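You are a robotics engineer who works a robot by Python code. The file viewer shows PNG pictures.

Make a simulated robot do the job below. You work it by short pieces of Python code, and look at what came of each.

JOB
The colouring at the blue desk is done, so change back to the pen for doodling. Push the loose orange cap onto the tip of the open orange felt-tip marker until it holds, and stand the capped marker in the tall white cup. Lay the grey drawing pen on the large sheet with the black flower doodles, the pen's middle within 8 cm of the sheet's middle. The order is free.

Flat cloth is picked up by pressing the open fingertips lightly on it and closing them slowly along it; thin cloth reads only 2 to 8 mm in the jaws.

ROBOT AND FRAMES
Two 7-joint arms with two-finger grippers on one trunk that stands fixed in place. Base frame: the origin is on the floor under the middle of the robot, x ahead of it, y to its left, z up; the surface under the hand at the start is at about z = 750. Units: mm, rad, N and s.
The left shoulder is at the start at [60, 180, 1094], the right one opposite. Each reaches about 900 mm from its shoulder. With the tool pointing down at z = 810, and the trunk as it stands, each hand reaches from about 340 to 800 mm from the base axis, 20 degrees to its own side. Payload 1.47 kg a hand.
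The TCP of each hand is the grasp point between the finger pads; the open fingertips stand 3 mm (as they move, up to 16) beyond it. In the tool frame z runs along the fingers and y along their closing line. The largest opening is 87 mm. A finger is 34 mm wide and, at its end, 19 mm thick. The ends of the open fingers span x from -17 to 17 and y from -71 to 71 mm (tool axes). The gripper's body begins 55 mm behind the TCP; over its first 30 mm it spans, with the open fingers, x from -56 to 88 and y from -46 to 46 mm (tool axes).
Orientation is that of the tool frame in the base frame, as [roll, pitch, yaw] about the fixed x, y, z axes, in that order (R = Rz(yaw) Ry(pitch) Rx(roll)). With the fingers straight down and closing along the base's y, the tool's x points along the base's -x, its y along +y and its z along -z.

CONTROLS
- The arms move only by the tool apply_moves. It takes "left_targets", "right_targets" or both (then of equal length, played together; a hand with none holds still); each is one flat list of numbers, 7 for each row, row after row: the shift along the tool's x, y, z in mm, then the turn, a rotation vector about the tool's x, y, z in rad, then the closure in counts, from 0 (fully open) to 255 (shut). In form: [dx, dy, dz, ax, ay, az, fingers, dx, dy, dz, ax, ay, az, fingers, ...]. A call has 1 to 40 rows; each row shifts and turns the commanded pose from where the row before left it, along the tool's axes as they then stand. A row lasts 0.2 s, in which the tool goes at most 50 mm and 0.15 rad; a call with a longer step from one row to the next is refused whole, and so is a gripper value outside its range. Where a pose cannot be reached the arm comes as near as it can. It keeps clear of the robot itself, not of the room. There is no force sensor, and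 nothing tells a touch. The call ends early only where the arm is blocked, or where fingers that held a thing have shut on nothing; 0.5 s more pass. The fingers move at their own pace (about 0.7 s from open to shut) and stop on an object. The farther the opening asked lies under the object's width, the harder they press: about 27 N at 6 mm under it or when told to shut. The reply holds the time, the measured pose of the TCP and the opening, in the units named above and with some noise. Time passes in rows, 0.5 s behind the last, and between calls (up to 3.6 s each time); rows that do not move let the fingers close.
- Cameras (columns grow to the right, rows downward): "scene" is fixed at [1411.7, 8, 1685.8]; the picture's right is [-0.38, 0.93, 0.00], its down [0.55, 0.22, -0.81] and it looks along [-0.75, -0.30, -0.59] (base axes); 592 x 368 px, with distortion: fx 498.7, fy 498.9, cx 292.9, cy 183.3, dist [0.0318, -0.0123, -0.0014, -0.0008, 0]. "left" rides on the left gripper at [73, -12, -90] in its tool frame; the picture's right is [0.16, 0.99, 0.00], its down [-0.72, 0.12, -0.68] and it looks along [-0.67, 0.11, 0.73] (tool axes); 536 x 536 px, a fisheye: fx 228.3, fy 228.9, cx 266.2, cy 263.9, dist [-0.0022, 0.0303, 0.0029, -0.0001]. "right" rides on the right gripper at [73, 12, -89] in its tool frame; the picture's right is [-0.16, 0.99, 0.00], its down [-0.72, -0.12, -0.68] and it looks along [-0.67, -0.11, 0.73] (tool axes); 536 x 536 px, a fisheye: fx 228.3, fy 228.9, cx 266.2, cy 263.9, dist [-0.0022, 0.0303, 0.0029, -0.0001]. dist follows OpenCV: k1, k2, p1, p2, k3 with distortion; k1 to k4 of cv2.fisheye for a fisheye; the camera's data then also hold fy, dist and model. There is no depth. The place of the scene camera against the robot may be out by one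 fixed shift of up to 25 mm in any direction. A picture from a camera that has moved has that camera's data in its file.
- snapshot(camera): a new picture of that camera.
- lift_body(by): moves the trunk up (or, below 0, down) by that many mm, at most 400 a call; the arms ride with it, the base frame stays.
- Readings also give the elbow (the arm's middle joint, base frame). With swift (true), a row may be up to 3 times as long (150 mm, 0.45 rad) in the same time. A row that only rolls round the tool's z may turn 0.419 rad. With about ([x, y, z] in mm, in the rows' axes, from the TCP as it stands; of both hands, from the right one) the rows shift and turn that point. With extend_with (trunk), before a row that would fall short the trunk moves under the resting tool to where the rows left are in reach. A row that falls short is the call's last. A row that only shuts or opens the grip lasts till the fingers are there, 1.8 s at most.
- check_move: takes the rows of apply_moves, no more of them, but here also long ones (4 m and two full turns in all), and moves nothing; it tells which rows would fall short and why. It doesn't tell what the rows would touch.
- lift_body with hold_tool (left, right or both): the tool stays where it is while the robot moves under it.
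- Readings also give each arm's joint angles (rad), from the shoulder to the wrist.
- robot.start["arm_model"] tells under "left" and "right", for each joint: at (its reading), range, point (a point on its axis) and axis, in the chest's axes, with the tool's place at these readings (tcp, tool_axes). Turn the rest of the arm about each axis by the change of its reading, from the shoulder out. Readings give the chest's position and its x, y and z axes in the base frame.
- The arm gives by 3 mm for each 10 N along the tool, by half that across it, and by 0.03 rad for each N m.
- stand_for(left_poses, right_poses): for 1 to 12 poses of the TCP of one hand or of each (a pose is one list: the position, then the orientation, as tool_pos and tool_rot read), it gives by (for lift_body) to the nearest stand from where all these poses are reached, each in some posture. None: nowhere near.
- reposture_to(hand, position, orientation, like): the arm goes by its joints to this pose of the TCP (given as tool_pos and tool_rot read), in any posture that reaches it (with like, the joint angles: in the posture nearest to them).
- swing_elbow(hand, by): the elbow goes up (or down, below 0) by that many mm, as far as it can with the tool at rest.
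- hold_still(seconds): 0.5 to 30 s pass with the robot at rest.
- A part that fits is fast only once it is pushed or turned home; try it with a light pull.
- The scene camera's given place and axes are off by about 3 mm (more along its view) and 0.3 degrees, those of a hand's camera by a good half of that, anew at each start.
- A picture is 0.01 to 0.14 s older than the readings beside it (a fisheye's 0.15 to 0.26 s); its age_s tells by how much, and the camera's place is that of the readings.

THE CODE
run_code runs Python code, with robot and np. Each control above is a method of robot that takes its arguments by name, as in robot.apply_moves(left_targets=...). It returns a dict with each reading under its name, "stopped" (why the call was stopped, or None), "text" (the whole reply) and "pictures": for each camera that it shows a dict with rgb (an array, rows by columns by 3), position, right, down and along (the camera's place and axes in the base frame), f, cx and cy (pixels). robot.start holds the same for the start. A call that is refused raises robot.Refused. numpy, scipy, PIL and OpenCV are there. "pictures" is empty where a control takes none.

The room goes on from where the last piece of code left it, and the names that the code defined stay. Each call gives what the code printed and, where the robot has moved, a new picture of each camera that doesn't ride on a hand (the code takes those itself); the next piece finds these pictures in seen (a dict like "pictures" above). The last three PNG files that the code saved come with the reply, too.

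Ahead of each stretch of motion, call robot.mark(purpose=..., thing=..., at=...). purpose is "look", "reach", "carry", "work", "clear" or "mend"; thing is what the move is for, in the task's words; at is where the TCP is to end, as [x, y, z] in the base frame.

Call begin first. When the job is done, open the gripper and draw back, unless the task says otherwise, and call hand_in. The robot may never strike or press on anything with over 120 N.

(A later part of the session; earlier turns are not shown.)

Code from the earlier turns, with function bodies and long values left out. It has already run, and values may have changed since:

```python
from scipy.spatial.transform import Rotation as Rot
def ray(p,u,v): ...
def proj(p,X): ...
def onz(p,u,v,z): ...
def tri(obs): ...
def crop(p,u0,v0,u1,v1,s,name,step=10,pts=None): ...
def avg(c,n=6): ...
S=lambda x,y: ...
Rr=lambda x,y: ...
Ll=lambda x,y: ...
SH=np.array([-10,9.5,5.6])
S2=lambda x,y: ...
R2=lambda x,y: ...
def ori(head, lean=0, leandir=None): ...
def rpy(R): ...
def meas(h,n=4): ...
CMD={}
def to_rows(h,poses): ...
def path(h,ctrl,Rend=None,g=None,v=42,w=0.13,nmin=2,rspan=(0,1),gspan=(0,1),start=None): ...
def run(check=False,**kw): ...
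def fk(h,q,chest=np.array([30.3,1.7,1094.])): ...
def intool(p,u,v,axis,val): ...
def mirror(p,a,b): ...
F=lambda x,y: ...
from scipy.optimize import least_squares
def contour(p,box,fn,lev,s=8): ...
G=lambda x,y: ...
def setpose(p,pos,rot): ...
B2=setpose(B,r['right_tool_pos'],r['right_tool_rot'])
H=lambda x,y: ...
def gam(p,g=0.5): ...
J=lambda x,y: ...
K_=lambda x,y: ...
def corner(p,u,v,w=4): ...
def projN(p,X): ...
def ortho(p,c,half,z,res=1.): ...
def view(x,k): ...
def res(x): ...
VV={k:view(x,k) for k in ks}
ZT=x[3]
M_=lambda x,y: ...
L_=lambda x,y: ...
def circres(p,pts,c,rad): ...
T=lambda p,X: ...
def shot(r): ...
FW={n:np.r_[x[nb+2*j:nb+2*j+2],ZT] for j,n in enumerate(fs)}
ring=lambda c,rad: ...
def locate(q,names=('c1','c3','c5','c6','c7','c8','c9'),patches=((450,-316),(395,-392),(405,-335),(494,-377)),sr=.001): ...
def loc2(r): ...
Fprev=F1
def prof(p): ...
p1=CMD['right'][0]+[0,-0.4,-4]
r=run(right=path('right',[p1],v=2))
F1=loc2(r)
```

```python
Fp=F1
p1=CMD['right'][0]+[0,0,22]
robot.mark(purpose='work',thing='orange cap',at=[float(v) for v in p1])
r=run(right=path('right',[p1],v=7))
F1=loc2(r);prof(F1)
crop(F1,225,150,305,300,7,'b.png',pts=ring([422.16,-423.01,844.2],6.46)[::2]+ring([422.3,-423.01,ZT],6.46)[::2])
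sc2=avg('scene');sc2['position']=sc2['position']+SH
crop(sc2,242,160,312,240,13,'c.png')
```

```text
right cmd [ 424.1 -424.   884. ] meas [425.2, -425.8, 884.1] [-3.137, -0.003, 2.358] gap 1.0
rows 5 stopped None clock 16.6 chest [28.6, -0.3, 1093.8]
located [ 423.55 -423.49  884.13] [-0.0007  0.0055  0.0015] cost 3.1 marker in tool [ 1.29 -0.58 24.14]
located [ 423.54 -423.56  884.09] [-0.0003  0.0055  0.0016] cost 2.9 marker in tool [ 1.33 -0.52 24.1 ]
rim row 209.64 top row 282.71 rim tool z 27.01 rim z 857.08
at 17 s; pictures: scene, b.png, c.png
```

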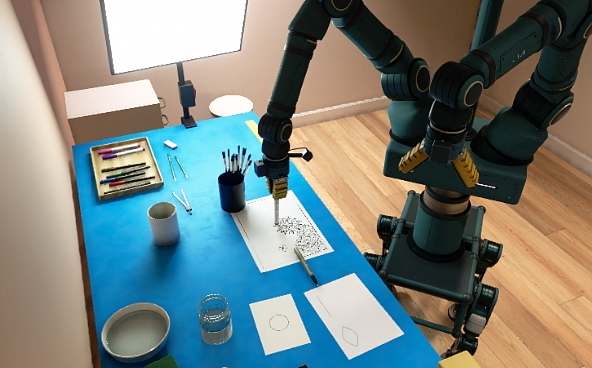

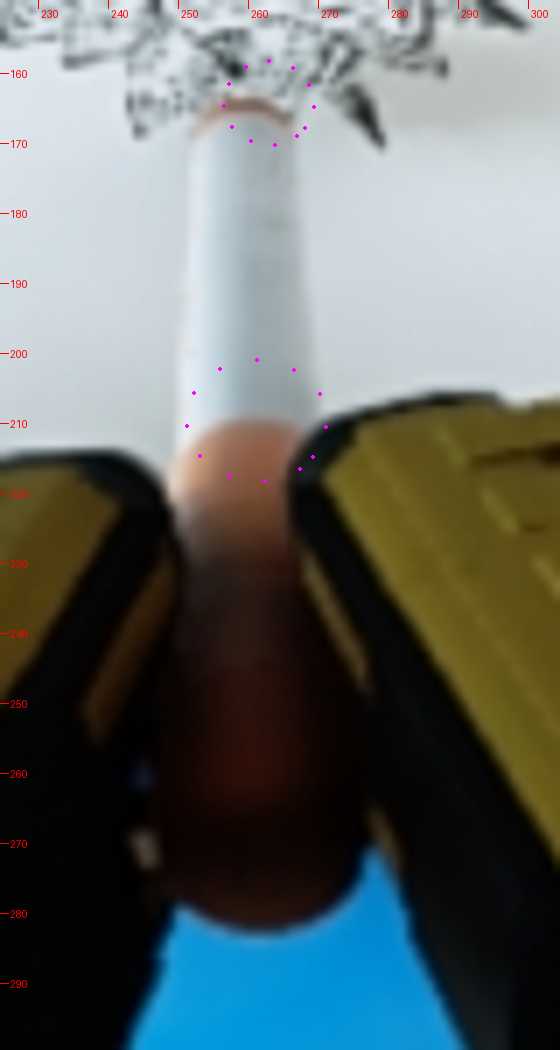

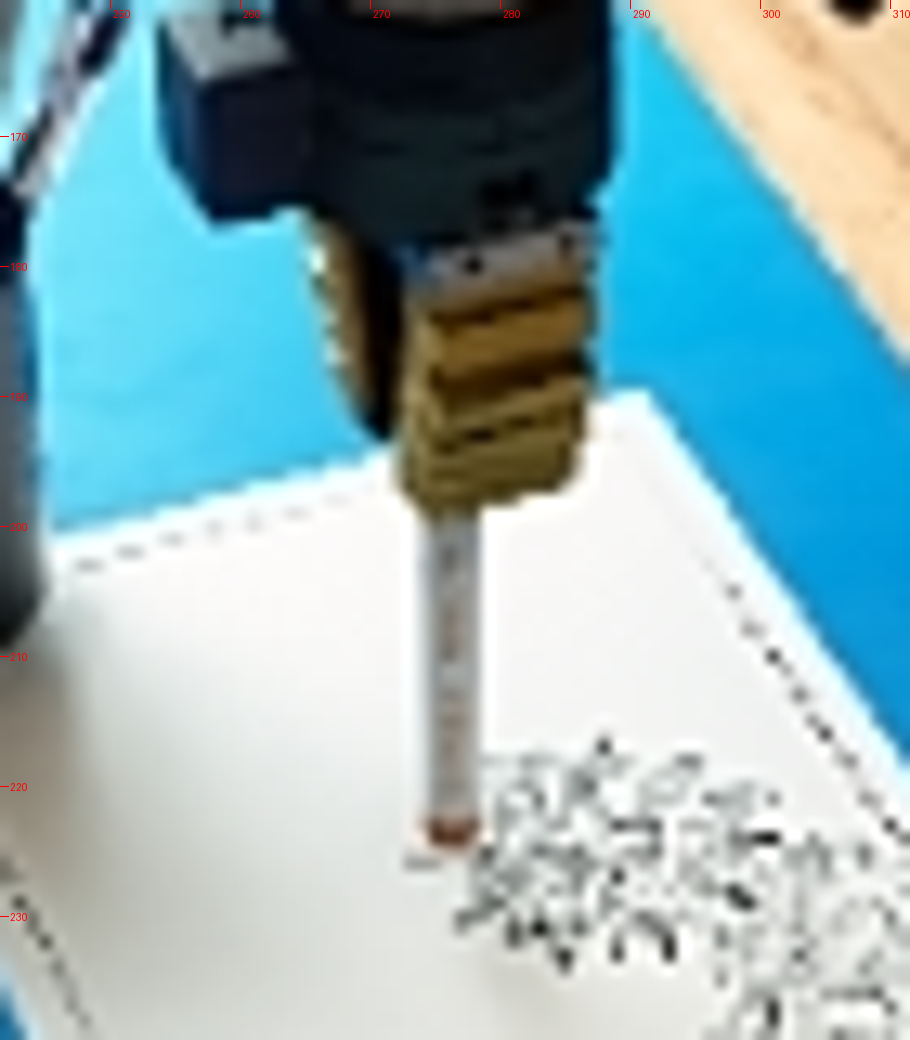

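```python
dirv=np.array([.7071,-.7071,0]);cup=np.array([575,-694.5,843])
Rl=ori(-45,19);MB=np.array([1.2,-3.8,123.5])
tg=cup+3*dirv+[0,0,22]-Rl@MB;print(tg)
ps=path('right',[[432,-438,950],[490,-575,1000],tg],Rl,rspan=(.15,1))
Rf=ori(-45,21);tf=np.r_[cup[:2],757]+6*dirv-Rf@MB;print(tf)
run(check=True,right=ps+path('right',[tf],Rf,start=ps[-1]))
robot.mark(purpose='carry',thing='capped orange marker',at=[float(v) for v in tf])
r=run(right=ps)
Gq=shot(r);prof(Gq)
crop(Gq,0,0,536,536,2,'a.png',step=50)
crop(Gq,200,110,330,240,8,'b.png',pts=ring(cup,38.5))
```

```text
[ 552.17949084 -666.3054793   982.16222587]
[ 551.42633073 -665.55231919  872.72722421]
every row is in reach
right cmd [ 552.2 -666.3  982.2] meas [551.5, -665.5, 982.7] [3.141, 0.331, 2.359] gap 1.0
rows 12 stopped None clock 19.4 chest [28.5, -0.2, 1093.8]
rim row 209.72 top row 282.8 rim tool z 26.92 rim z 956.1
at 19 s; pictures: scene, a.png, b.png
```

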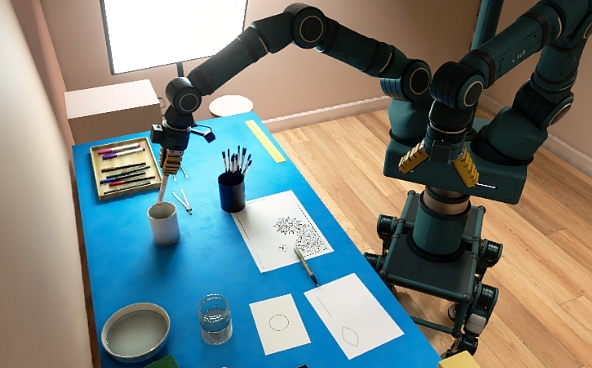

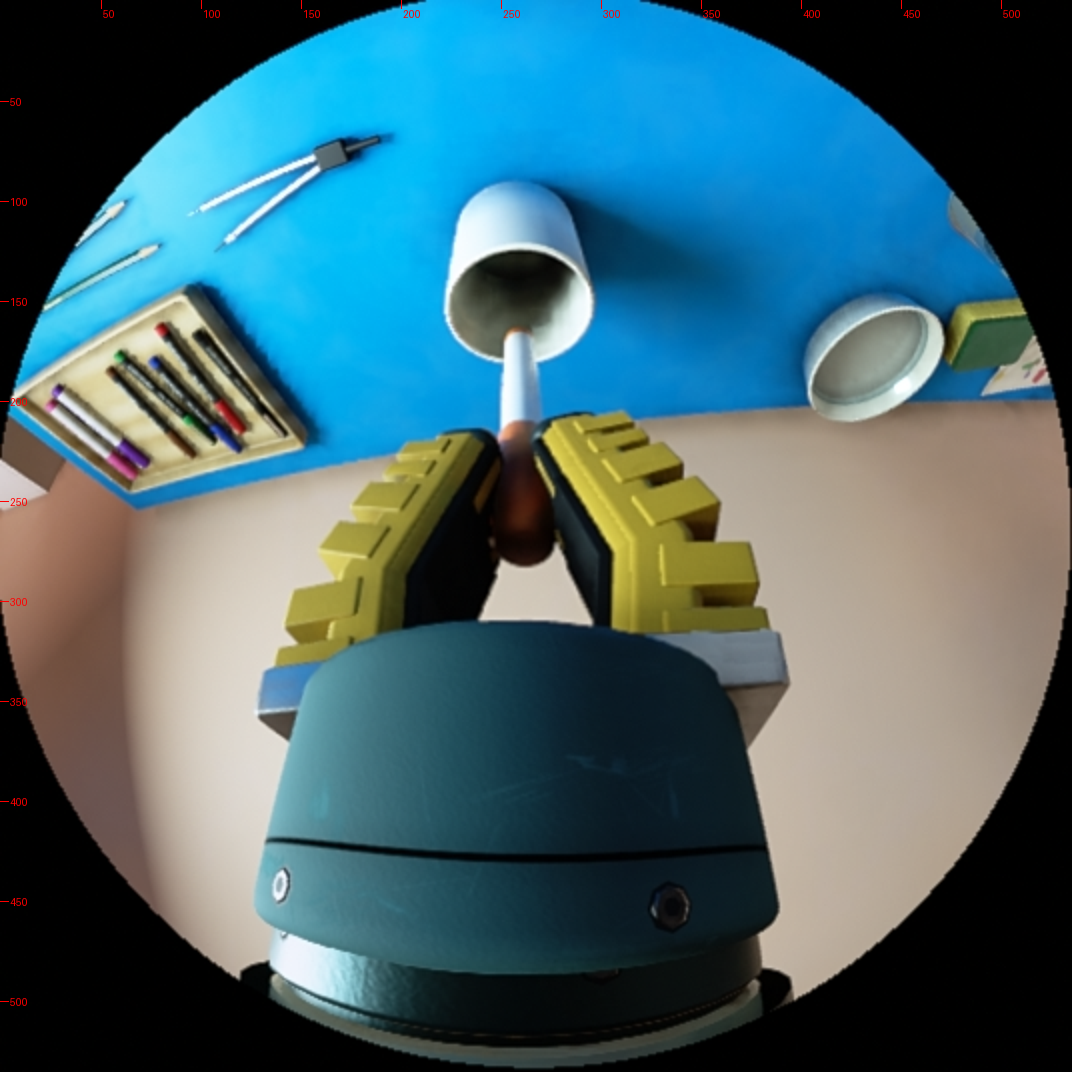

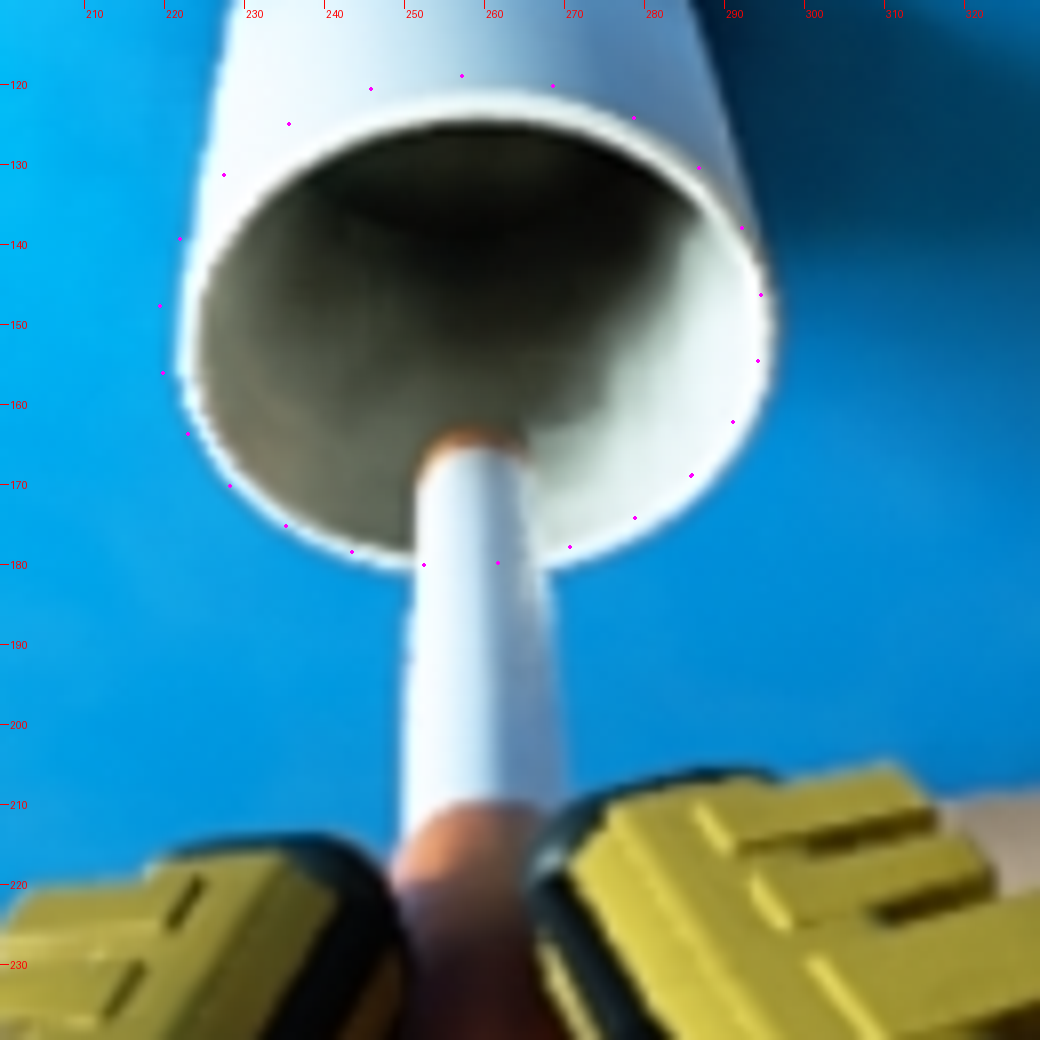

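```python
N_=lambda x,y:(200+x/8-.5,110+y/8-.5)
inner=[N_(*a) for a in [(480,120),(380,135),(290,180),(225,250),(197,340),(215,430),(290,512),(390,552),(600,143),(690,200),(745,280)]]
for z in [840,843]:
    g=least_squares(lambda y:circres(Gq,inner,np.r_[y[:2],z],y[2]),[575,-695,35]);print(z,g.x)
print('base near',onz(Gq,513/2-.5,182/2-.5,749))
for z in [752,756,760,770]: X=onz(Gq,*N_(470,236),z);print(z,X,np.linalg.norm(X[:2]-g.x[:2]))
print(Gq['tcp'],CMD['right'][0])
crop(gam(Gq,.45),210,80,310,190,9,'b.png',pts=ring([*g.x[:2],754],g.x[2])+ring([*g.x[:2],749],g.x[2]+3))
```

```text
840 [ 579.1937704  -697.26118135   35.95051554]
843 [ 577.91868134 -695.65217656   35.42170194]
base near [ 555.73178102 -665.29659842  749.        ]
752 [ 599.94931727 -722.6065685   752.        ] 34.81218413780493
756 [ 598.47727955 -720.76062368  756.        ] 32.45134938650687
760 [ 597.00524183 -718.91467885  760.        ] 30.09054343569359
770 [ 593.32514753 -714.29981679  770.        ] 24.188709900439253
[ 552.60754107 -666.60171159  983.02491773] [ 552.17949084 -666.3054793   982.16222587]
at 19 s; pictures: b.png
```

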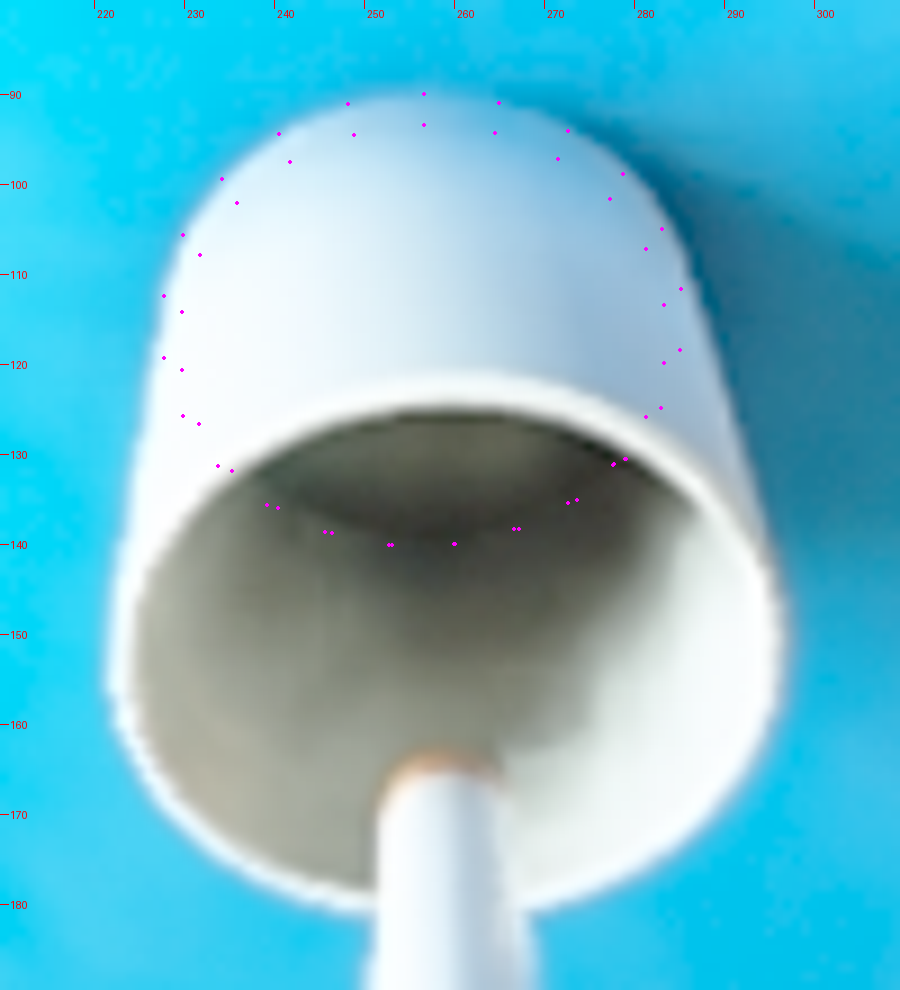

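```python
cup=np.array([577.9,-695.7,843])
tf=np.r_[cup[:2],756.3]+8*dirv-Rf@MB-[0.4,-0.3,0.8];print(tf)
robot.mark(purpose='carry',thing='capped orange marker',at=[float(v) for v in tf])
r=run(right=path('right',[tf+[0,0,40]+2*dirv,tf],Rf,v=20))
Hq=shot(r);prof(Hq);print(Hq['tcp'])
crop(gam(Hq,.7),180,130,340,300,6,'b.png',pts=ring(cup,35.4))
sc2=avg('scene');sc2['position']=sc2['position']+SH
crop(sc2,125,160,215,255,11,'c.png')
```

```text
[ 555.34053073 -667.86651919  871.22722421]
right cmd [ 555.3 -667.9  871.2] meas [556.9, -669.6, 872.8] [3.137, 0.366, 2.358] gap 1.0
rows 9 stopped None clock 21.5 chest [28.5, -0.3, 1093.8]
rim row 203.4 top row 282.77 rim tool z 34.85 rim z 837.14
[ 556.90111188 -669.11596221  871.98938272]
at 22 s; pictures: scene, b.png, c.png
```

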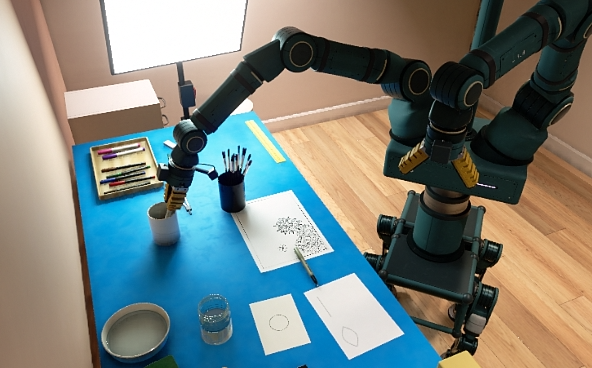

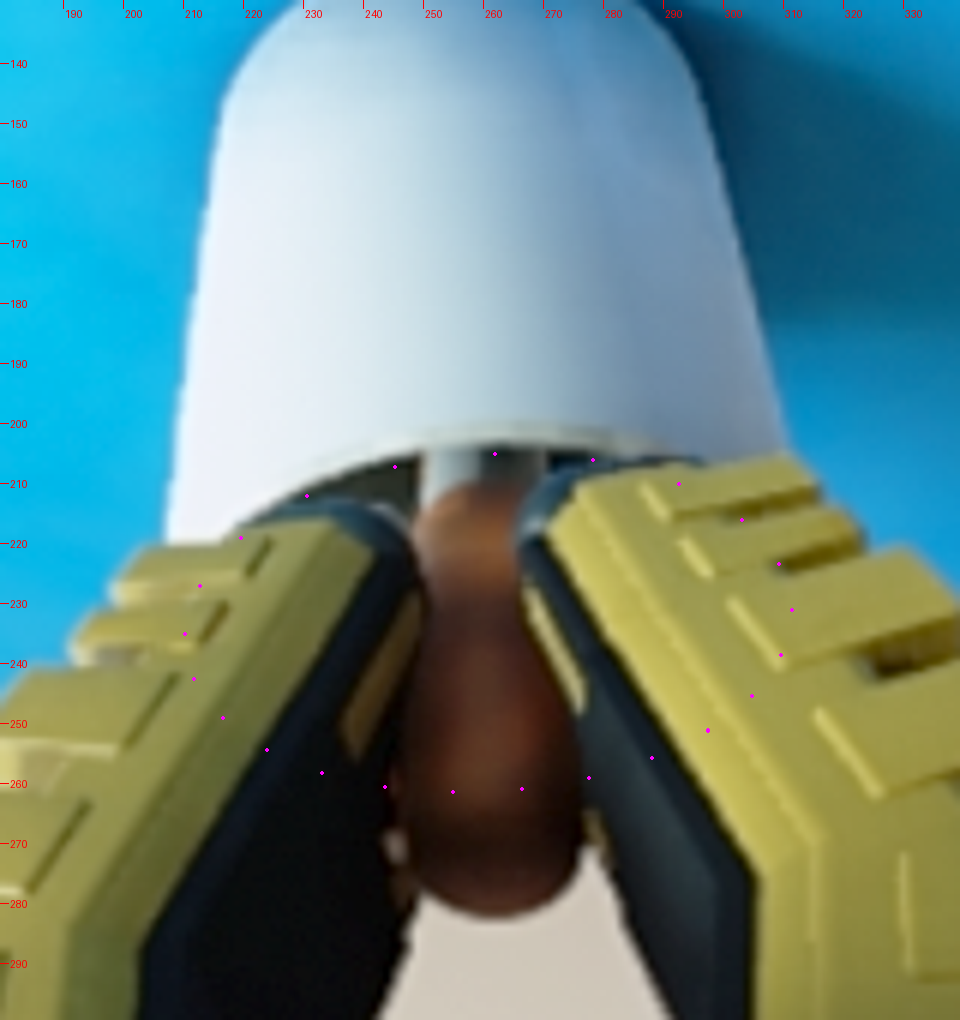

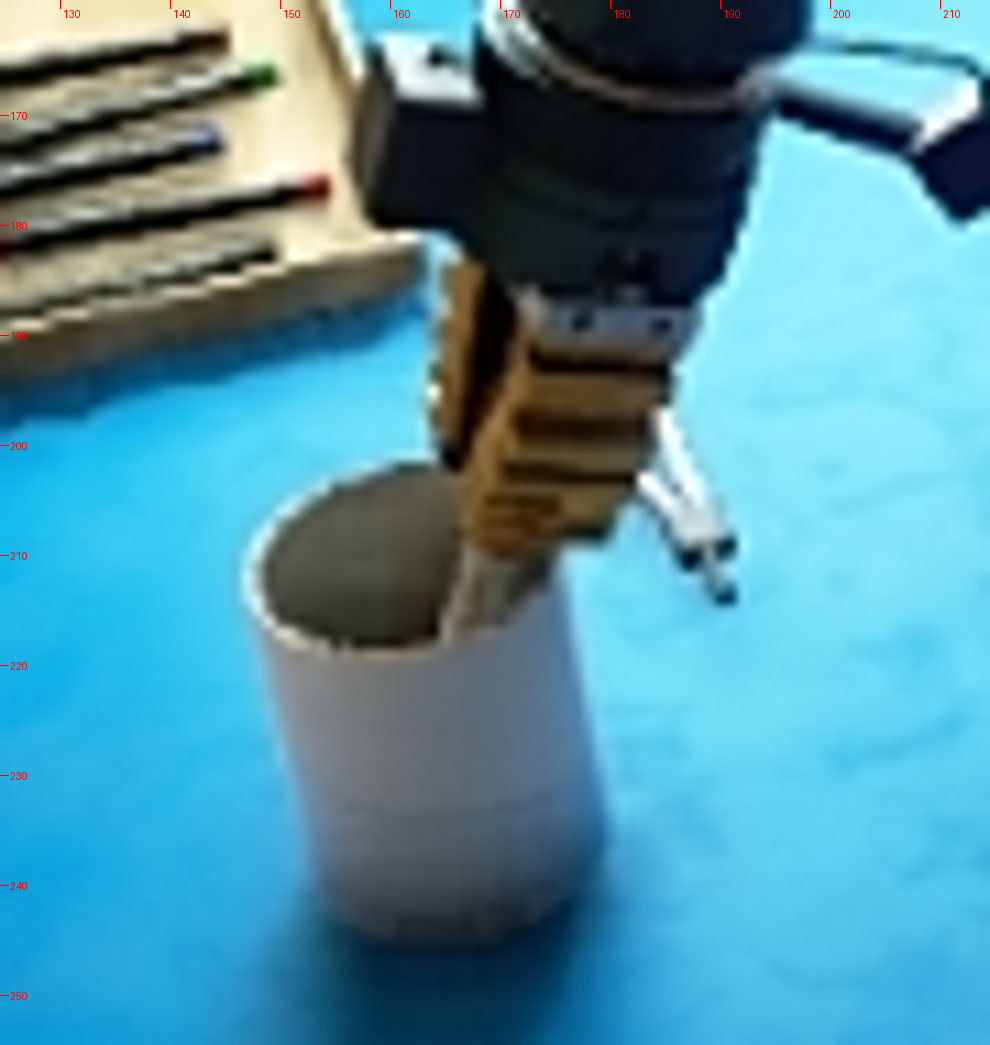

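```python
p1=CMD['right'][0]+[0,0,-2]-1.5*dirv
robot.mark(purpose='clear',thing='capped orange marker',at=[float(v) for v in p1])
r=run(right=[(p1,Rf,255),(p1,Rf,215),(p1,Rf,185),(p1,Rf,140)])
Hq=shot(r)
crop(gam(Hq,.7),180,130,340,320,6,'b.png')
```

```text
right cmd [ 554.3 -666.8  869.2] meas [554.0, -668.0, 869.3] [3.14, 0.367, 2.359] gap 41.1
rows 4 stopped None clock 23.2 chest [28.6, -0.3, 1093.8]
at 23 s; pictures: scene, b.png
```

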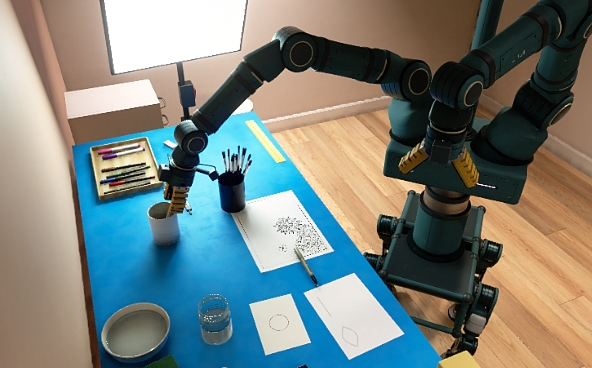

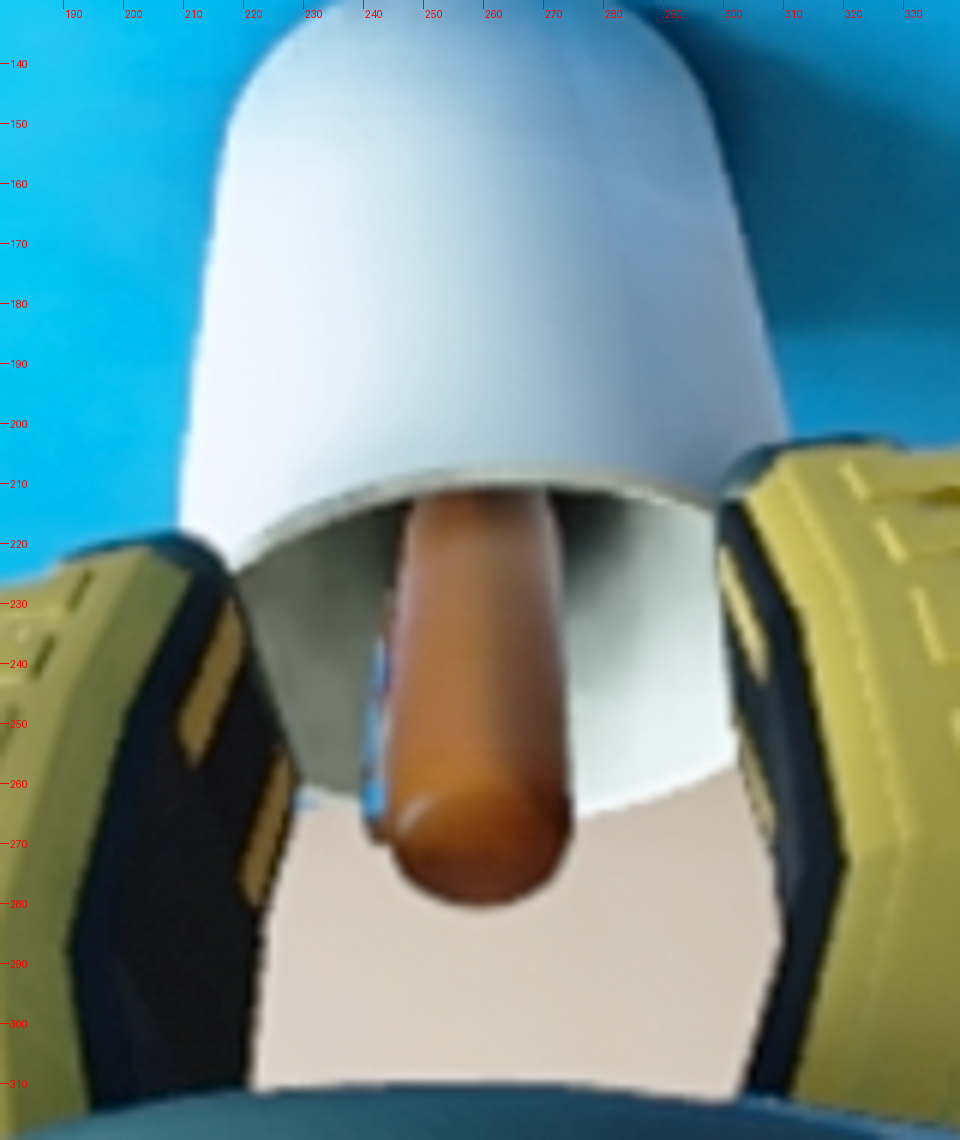

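```python
pb=onz(VV['D'],694/2-.5,184/2-.5,755);pt=onz(VV['D'],914/2-.5,199/2-.5,755);print(pb,pt)
pmid=(pb+pt)/2;ang=np.degrees(np.arctan2(*(pt-pb)[[1,0]]));print(pmid,ang,np.linalg.norm(pt-pb))
pd=(pt-pb)/np.linalg.norm(pt-pb)
gp=pmid-6*pd
p0=CMD['right'][0];up=-Rf[:,2]
tg=np.r_[gp[:2]+[-1,0.5],815]
ps=path('right',[p0+up*110,[520,-560,960],[535,-330,930],tg],ori(ang),g=150,rspan=(.15,.95),v=48,w=.145)
for q in ps: print(q[0].round(0),end=' ')
run(check=True,right=ps)
robot.mark(purpose='reach',thing='grey drawing pen',at=[float(gp[0]),float(gp[1]),760])
r=run(right=ps)
Iq=shot(r)
crop(Iq,0,0,536,536,2,'a.png',step=50,pts=[pb,pt]+list(FW.values()))
sc2=avg('scene');sc2['position']=sc2['position']+SH
crop(sc2,125,160,215,255,11,'c.png')
```

```text
[ 489.12051196 -341.49364591  755.        ] [ 594.91035244 -234.63964616  755.        ]
[ 542.0154322  -288.06664604  755.        ] 45.286729801926256 150.36378423964777
[ 554. -666.  872.] [ 551. -663.  880.] [ 548. -659.  892.] [ 543. -650.  907.] [ 538. -635.  923.] [ 534. -613.  935.] [ 531. -586.  942.] [ 529. -557.  944.] [ 529. -525.  942.] [ 529. -493.  938.] [ 529. -461.  930.] [ 530. -430.  921.] [ 531. -401.  910.] [ 532. -374.  897.] [ 534. -350.  883.] [ 535. -329.  868.] [ 536. -314.  852.] [ 536. -303.  838.] [ 537. -296.  826.] [ 537. -293.  818.] [ 537. -292.  815.] every row is in reach
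right cmd [ 536.8 -291.8  815. ] meas [537.8, -293.2, 815.0] [3.141, 0.004, -2.353] gap 38.4
rows 21 stopped None clock 27.7 chest [30.4, -0.0, 1095.1]
at 28 s; pictures: scene, a.png, c.png
```

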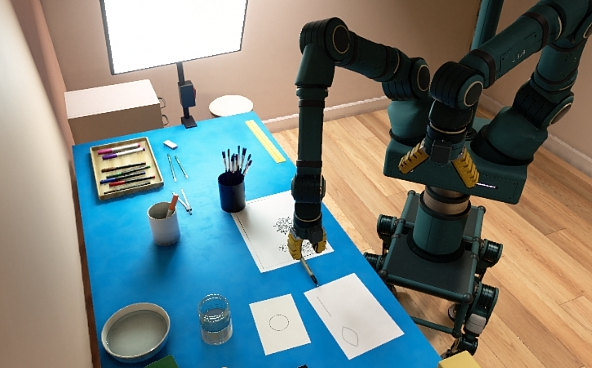

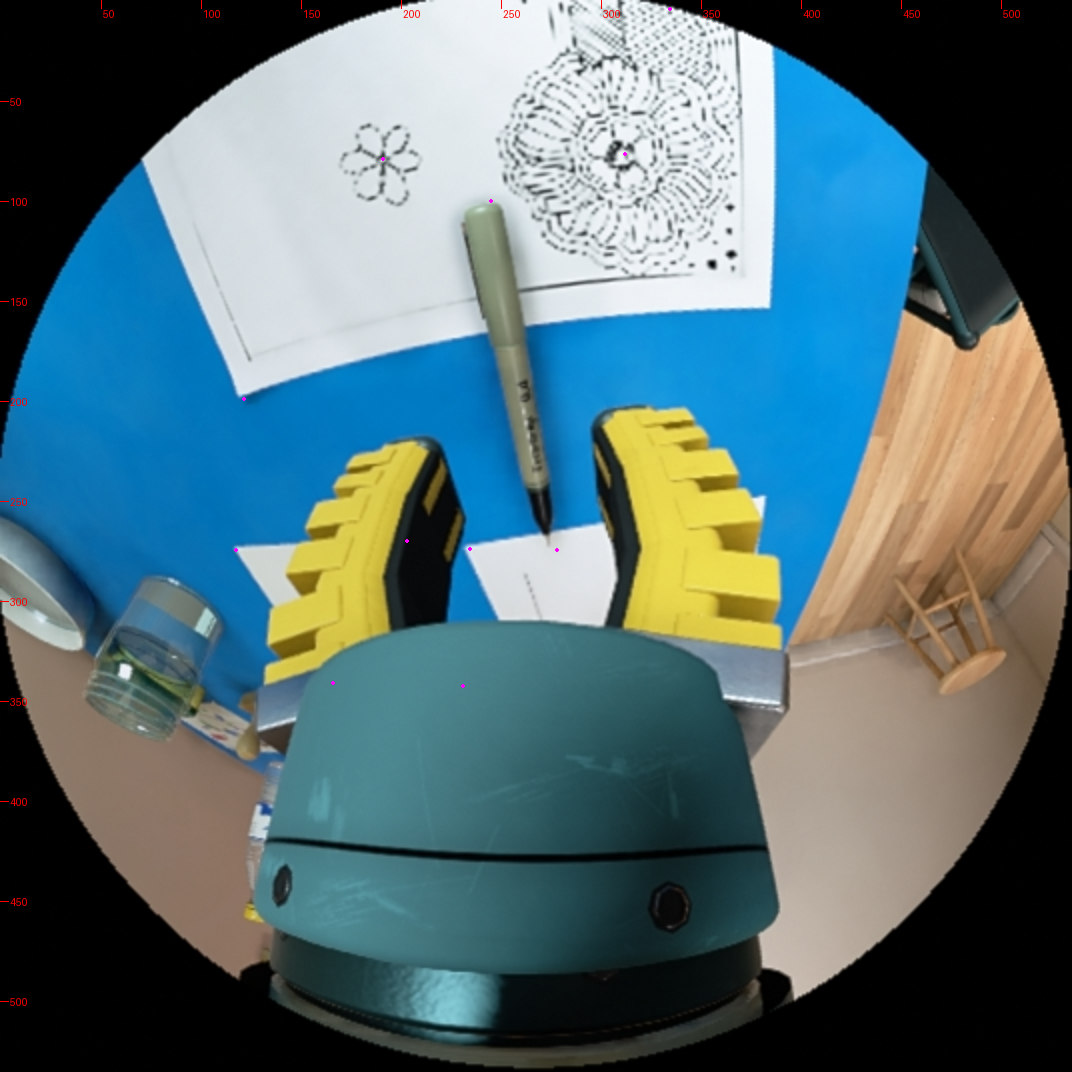

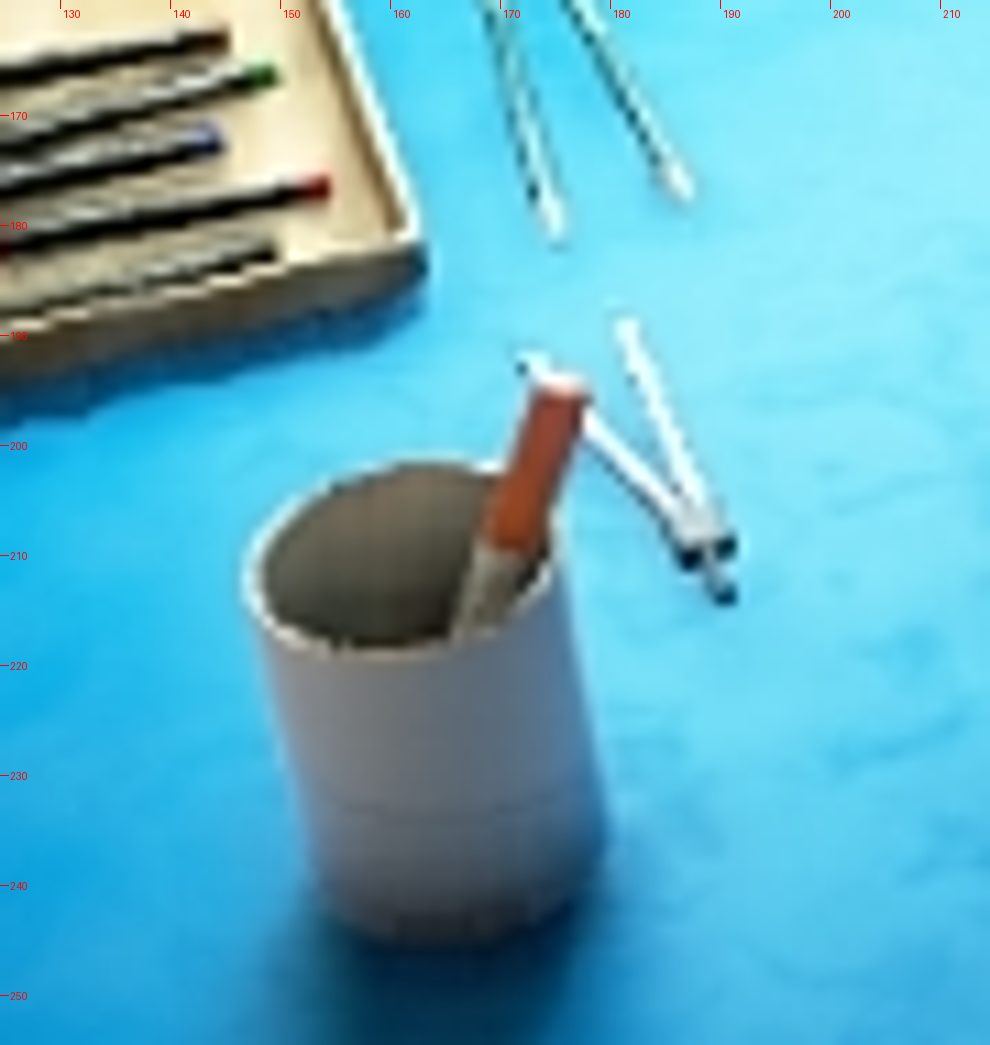

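```python
for uv in [(483,203),(511,345),(539,488),(548,534)]:
    X=onz(Iq,uv[0]/2-.5,uv[1]/2-.5,755);print(X.round(1),T(Iq,X))
print('dia',np.linalg.norm(onz(Iq,496/2,352/2,755)-onz(Iq,527/2,348/2,755)))
# height check by known corners
ob=[(FW['c1'],corner(Iq,119.5,198)),(FW['c9'],corner(Iq,233,272)),(FW['c6'],corner(Iq,116.5,273)),(FW['d0'],np.array([191,79.5]))]
def mk(y):
    p=dict(Iq);p['tcp']=Iq['tcp']+y;p['position']=Iq['position']+y;return p
g=least_squares(lambda y:np.concatenate([proj(mk(y),X)-uv for X,uv in ob]),np.zeros(3));print(g.x,g.fun.round(1),Iq['tcp'])
for xx in [17,14,10]: print(xx,intool(B2,*H(185,263),0,xx).round(1))
for yy in [17,19,21]: print(yy,[intool(B2,*H(*a),1,-yy).round(1) for a in [(185,263),(235,285),(250,330),(280,420),(328,545)]])
W=lambda v:Iq['tcp']+Iq['R']@np.array(v,float)
crop(gam(sc2,.7),278,215,340,295,13,'c.png',pts=[W([-14,s*21,z]) for s in (-1,1) for z in (0,10,20)]+[pt,FW['c9']])
crop(gam(Iq,.7),175,190,345,320,6,'b.png',pts=[W([xx,-20,z]) for xx in (-17,0,17) for z in (0,8,16)])
```

```text
[ 491.  -343.3  755. ] [69.09 -1.53 60.19]
[ 525.6 -308.7  755. ] [20.18 -1.69 60.39]
[ 570.1 -263.9  755. ] [-42.99  -1.65  60.64]
[ 588.9 -244.7  755. ] [-69.86  -1.55  60.75]
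dia 10.738924237661925
[-10.95239837  16.94926117   5.63428735] [-11.9  -0.5 -15.6  -3.5  68.6  -7.8 -26.5   2.9] [ 538.46309444 -293.38539013  815.47105521]
17 [ 17.  -22.1  12.3]
14 [ 14.  -24.   17.8]
10 [ 10.  -26.5  25.1]
17 [array([ 25. , -17. ,  -2.2]), array([ 17.7, -17. ,   6.6]), array([ 13.6, -17. ,   6.8]), array([  5.1, -17. ,   7.1]), array([ -9.3, -17. ,   9. ])]
19 [array([ 21.8, -19. ,   3.6]), array([ 14.1, -19. ,  12.9]), array([  9.7, -19. ,  13.1]), array([  0.7, -19. ,  13.4]), array([-14.7, -19. ,  15.5])]
21 [array([ 18.7, -21. ,   9.3]), array([ 10.4, -21. ,  19.2]), array([  5.9, -21. ,  19.4]), array([ -3.8, -21. ,  19.8]), array([-20.1, -21. ,  22. ])]
at 28 s; pictures: c.png, b.png
```

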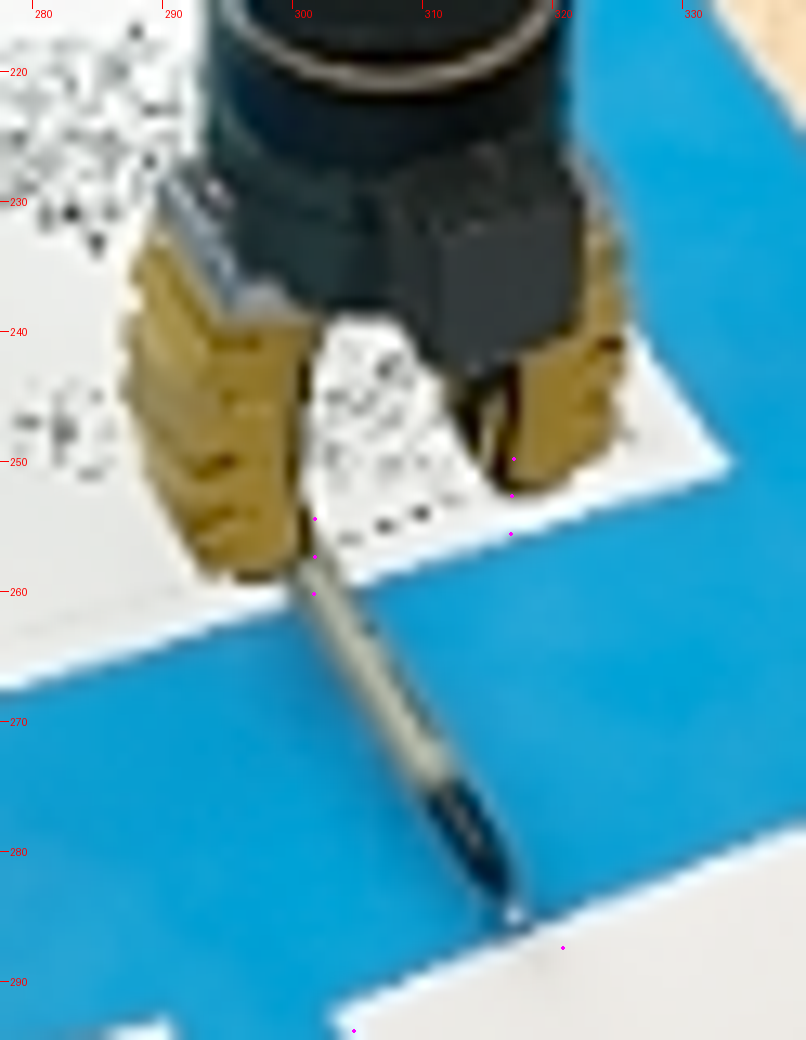

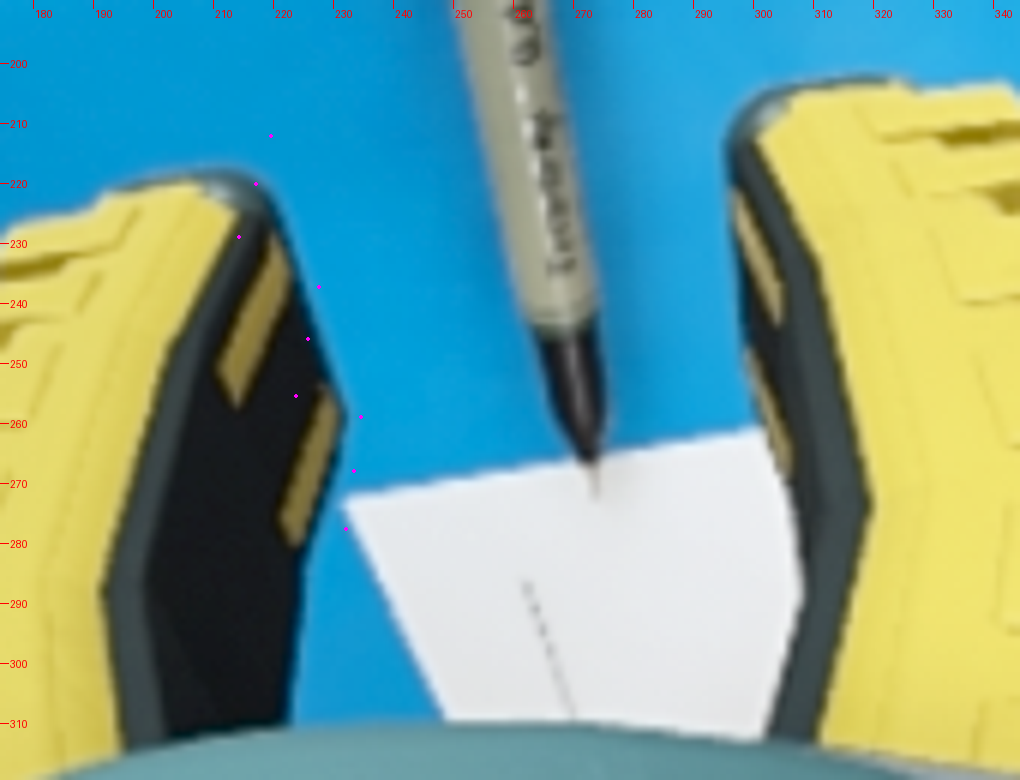

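```python
p0,Rp,_=CMD['right'];tg=p0+Rp@[0,-1.6,56.5]
robot.mark(purpose='reach',thing='grey drawing pen',at=[float(v) for v in tg])
r=run(right=path('right',[tg+[0,0,25],tg],g=172,v=17))
Jq=shot(r);print(Jq['tcp'])
for uv,n in [((None),'c1'),(None,'c9')]:
    uv=corner(Jq,*proj(Jq,FW[n]),w=6);uv=corner(Jq,*uv);u0=corner(Iq,*corner(Iq,*proj(Iq,FW[n]),w=6));print(n,tri([(Jq,*uv),(Iq,*u0)]),FW[n])
crop(gam(Jq,.7),175,150,345,320,6,'b.png')
```

```text
right cmd [ 537.9 -293.   758.5] meas [539.4, -295.2, 766.5] [3.141, 0.002, -2.353] gap 29.7
rows 5 stopped None clock 29.2 chest [29.2, 0.3, 1095.3]
[ 539.47730101 -294.87578699  763.9492199 ]
c1 (array([ 606. , -394.8,  748.6]), [0.4, 0.4]) [ 605.70110586 -391.29965044  748.71803136]
c9 (array([ 620. , -270. ,  752.4]), [1.8, 1.8]) [ 623.93947293 -266.05431494  748.71803136]
at 29 s; pictures: scene, b.png
```

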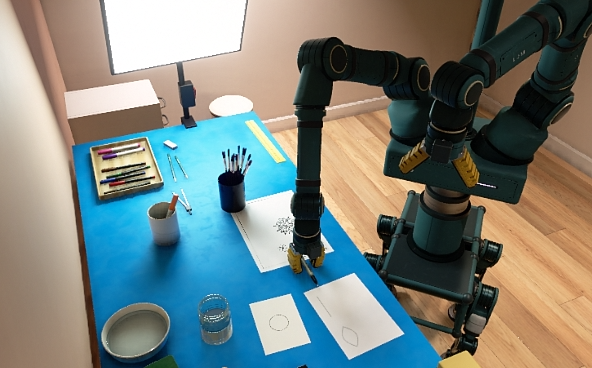

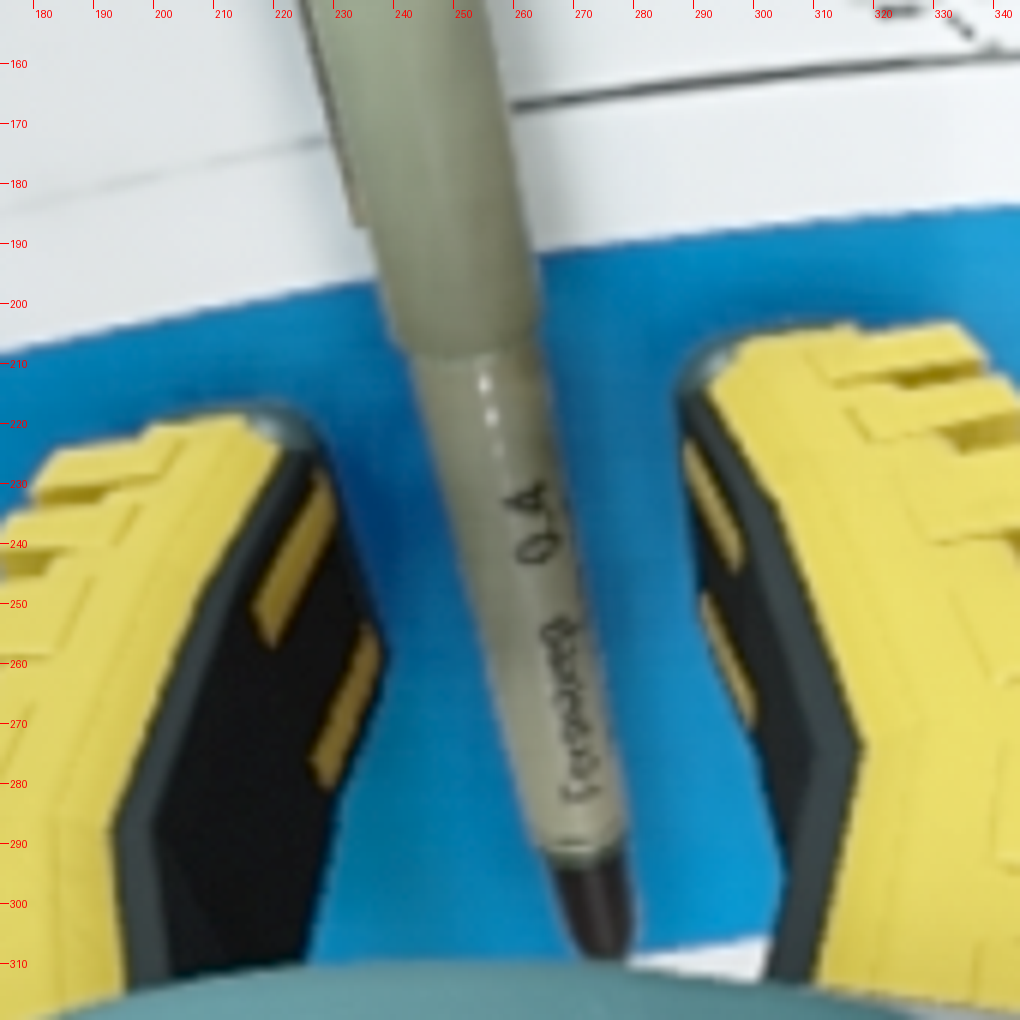

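```python
p0,Rp,g0=CMD['right'];p1=p0+[0,0,7]
robot.mark(purpose='mend',thing='grey drawing pen',at=[float(v) for v in p1])
r=run(right=[(p0+[0,0,4],Rp,g0),(p1,Rp,g0)])
robot.mark(purpose='reach',thing='grey drawing pen',at=[float(v) for v in p1])
r=run(right=[(p1,Rp,200),(p1,Rp,222),(p1,Rp,255)])
Kq=shot(r);print(Kq['tcp'])
crop(gam(Kq,.7),175,110,345,320,5,'b.png')
```

```text
right cmd [ 537.9 -293.   765.5] meas [539.5, -295.6, 766.7] [3.139, 0.002, -2.353] gap 28.8
rows 2 stopped stopped in row 2 (right hand): the held thing left the tool; the commanded pose is now the measured one clock 30.0 chest [30.4, 0.7, 1093.4]
right cmd [ 537.9 -293.   765.5] meas [540.4, -295.2, 769.2] [3.141, 0.002, -2.353] gap 0.2
rows 3 stopped None clock 31.6 chest [30.2, 0.8, 1093.5]
[ 540.37516866 -294.54613751  767.80630212]
at 32 s; pictures: scene, b.png
```

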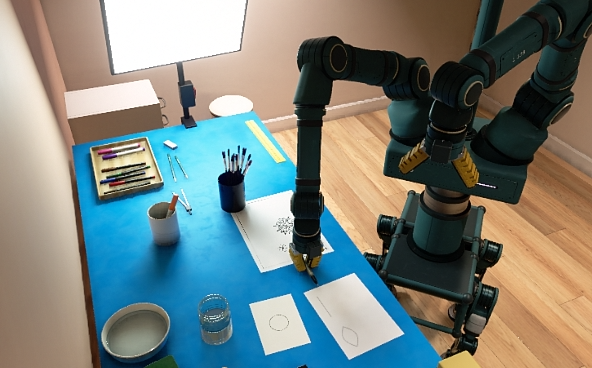

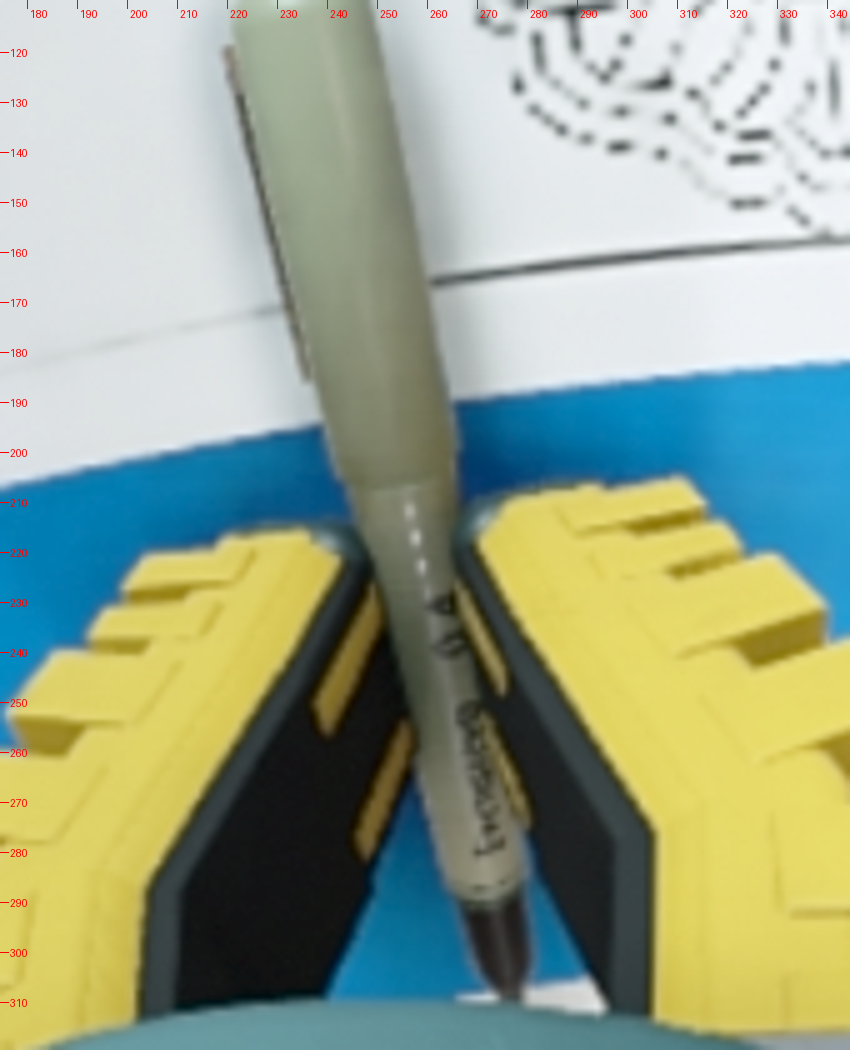

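```python
Rp=Rot.from_euler('xyz',[3.139,0.002,-2.353]).as_matrix()
CMD['right']=[np.array([539.5,-295.6,766.7]),Rp,255]
p0=CMD['right'][0];tg=np.array([431,-418,776.])
robot.mark(purpose='carry',thing='grey drawing pen',at=[431,-418,767])
ps=path('right',[p0+[0,0,45],tg+[8,8,35],tg],v=30)
run(check=True,right=ps)
r=run(right=ps)
Lq=shot(r);print(Lq['tcp'])
crop(Lq,0,0,536,536,2,'a.png',step=50)
```

```text
every row is in reach
right cmd [ 431. -418.  776.] meas [430.5, -417.4, 774.1] [3.139, 0.002, -2.353] gap 0.2
rows 10 stopped None clock 34.0 chest [30.5, 0.7, 1093.5]
[ 431.59688886 -417.92138292  775.26881512]
at 34 s; pictures: scene, a.png
```

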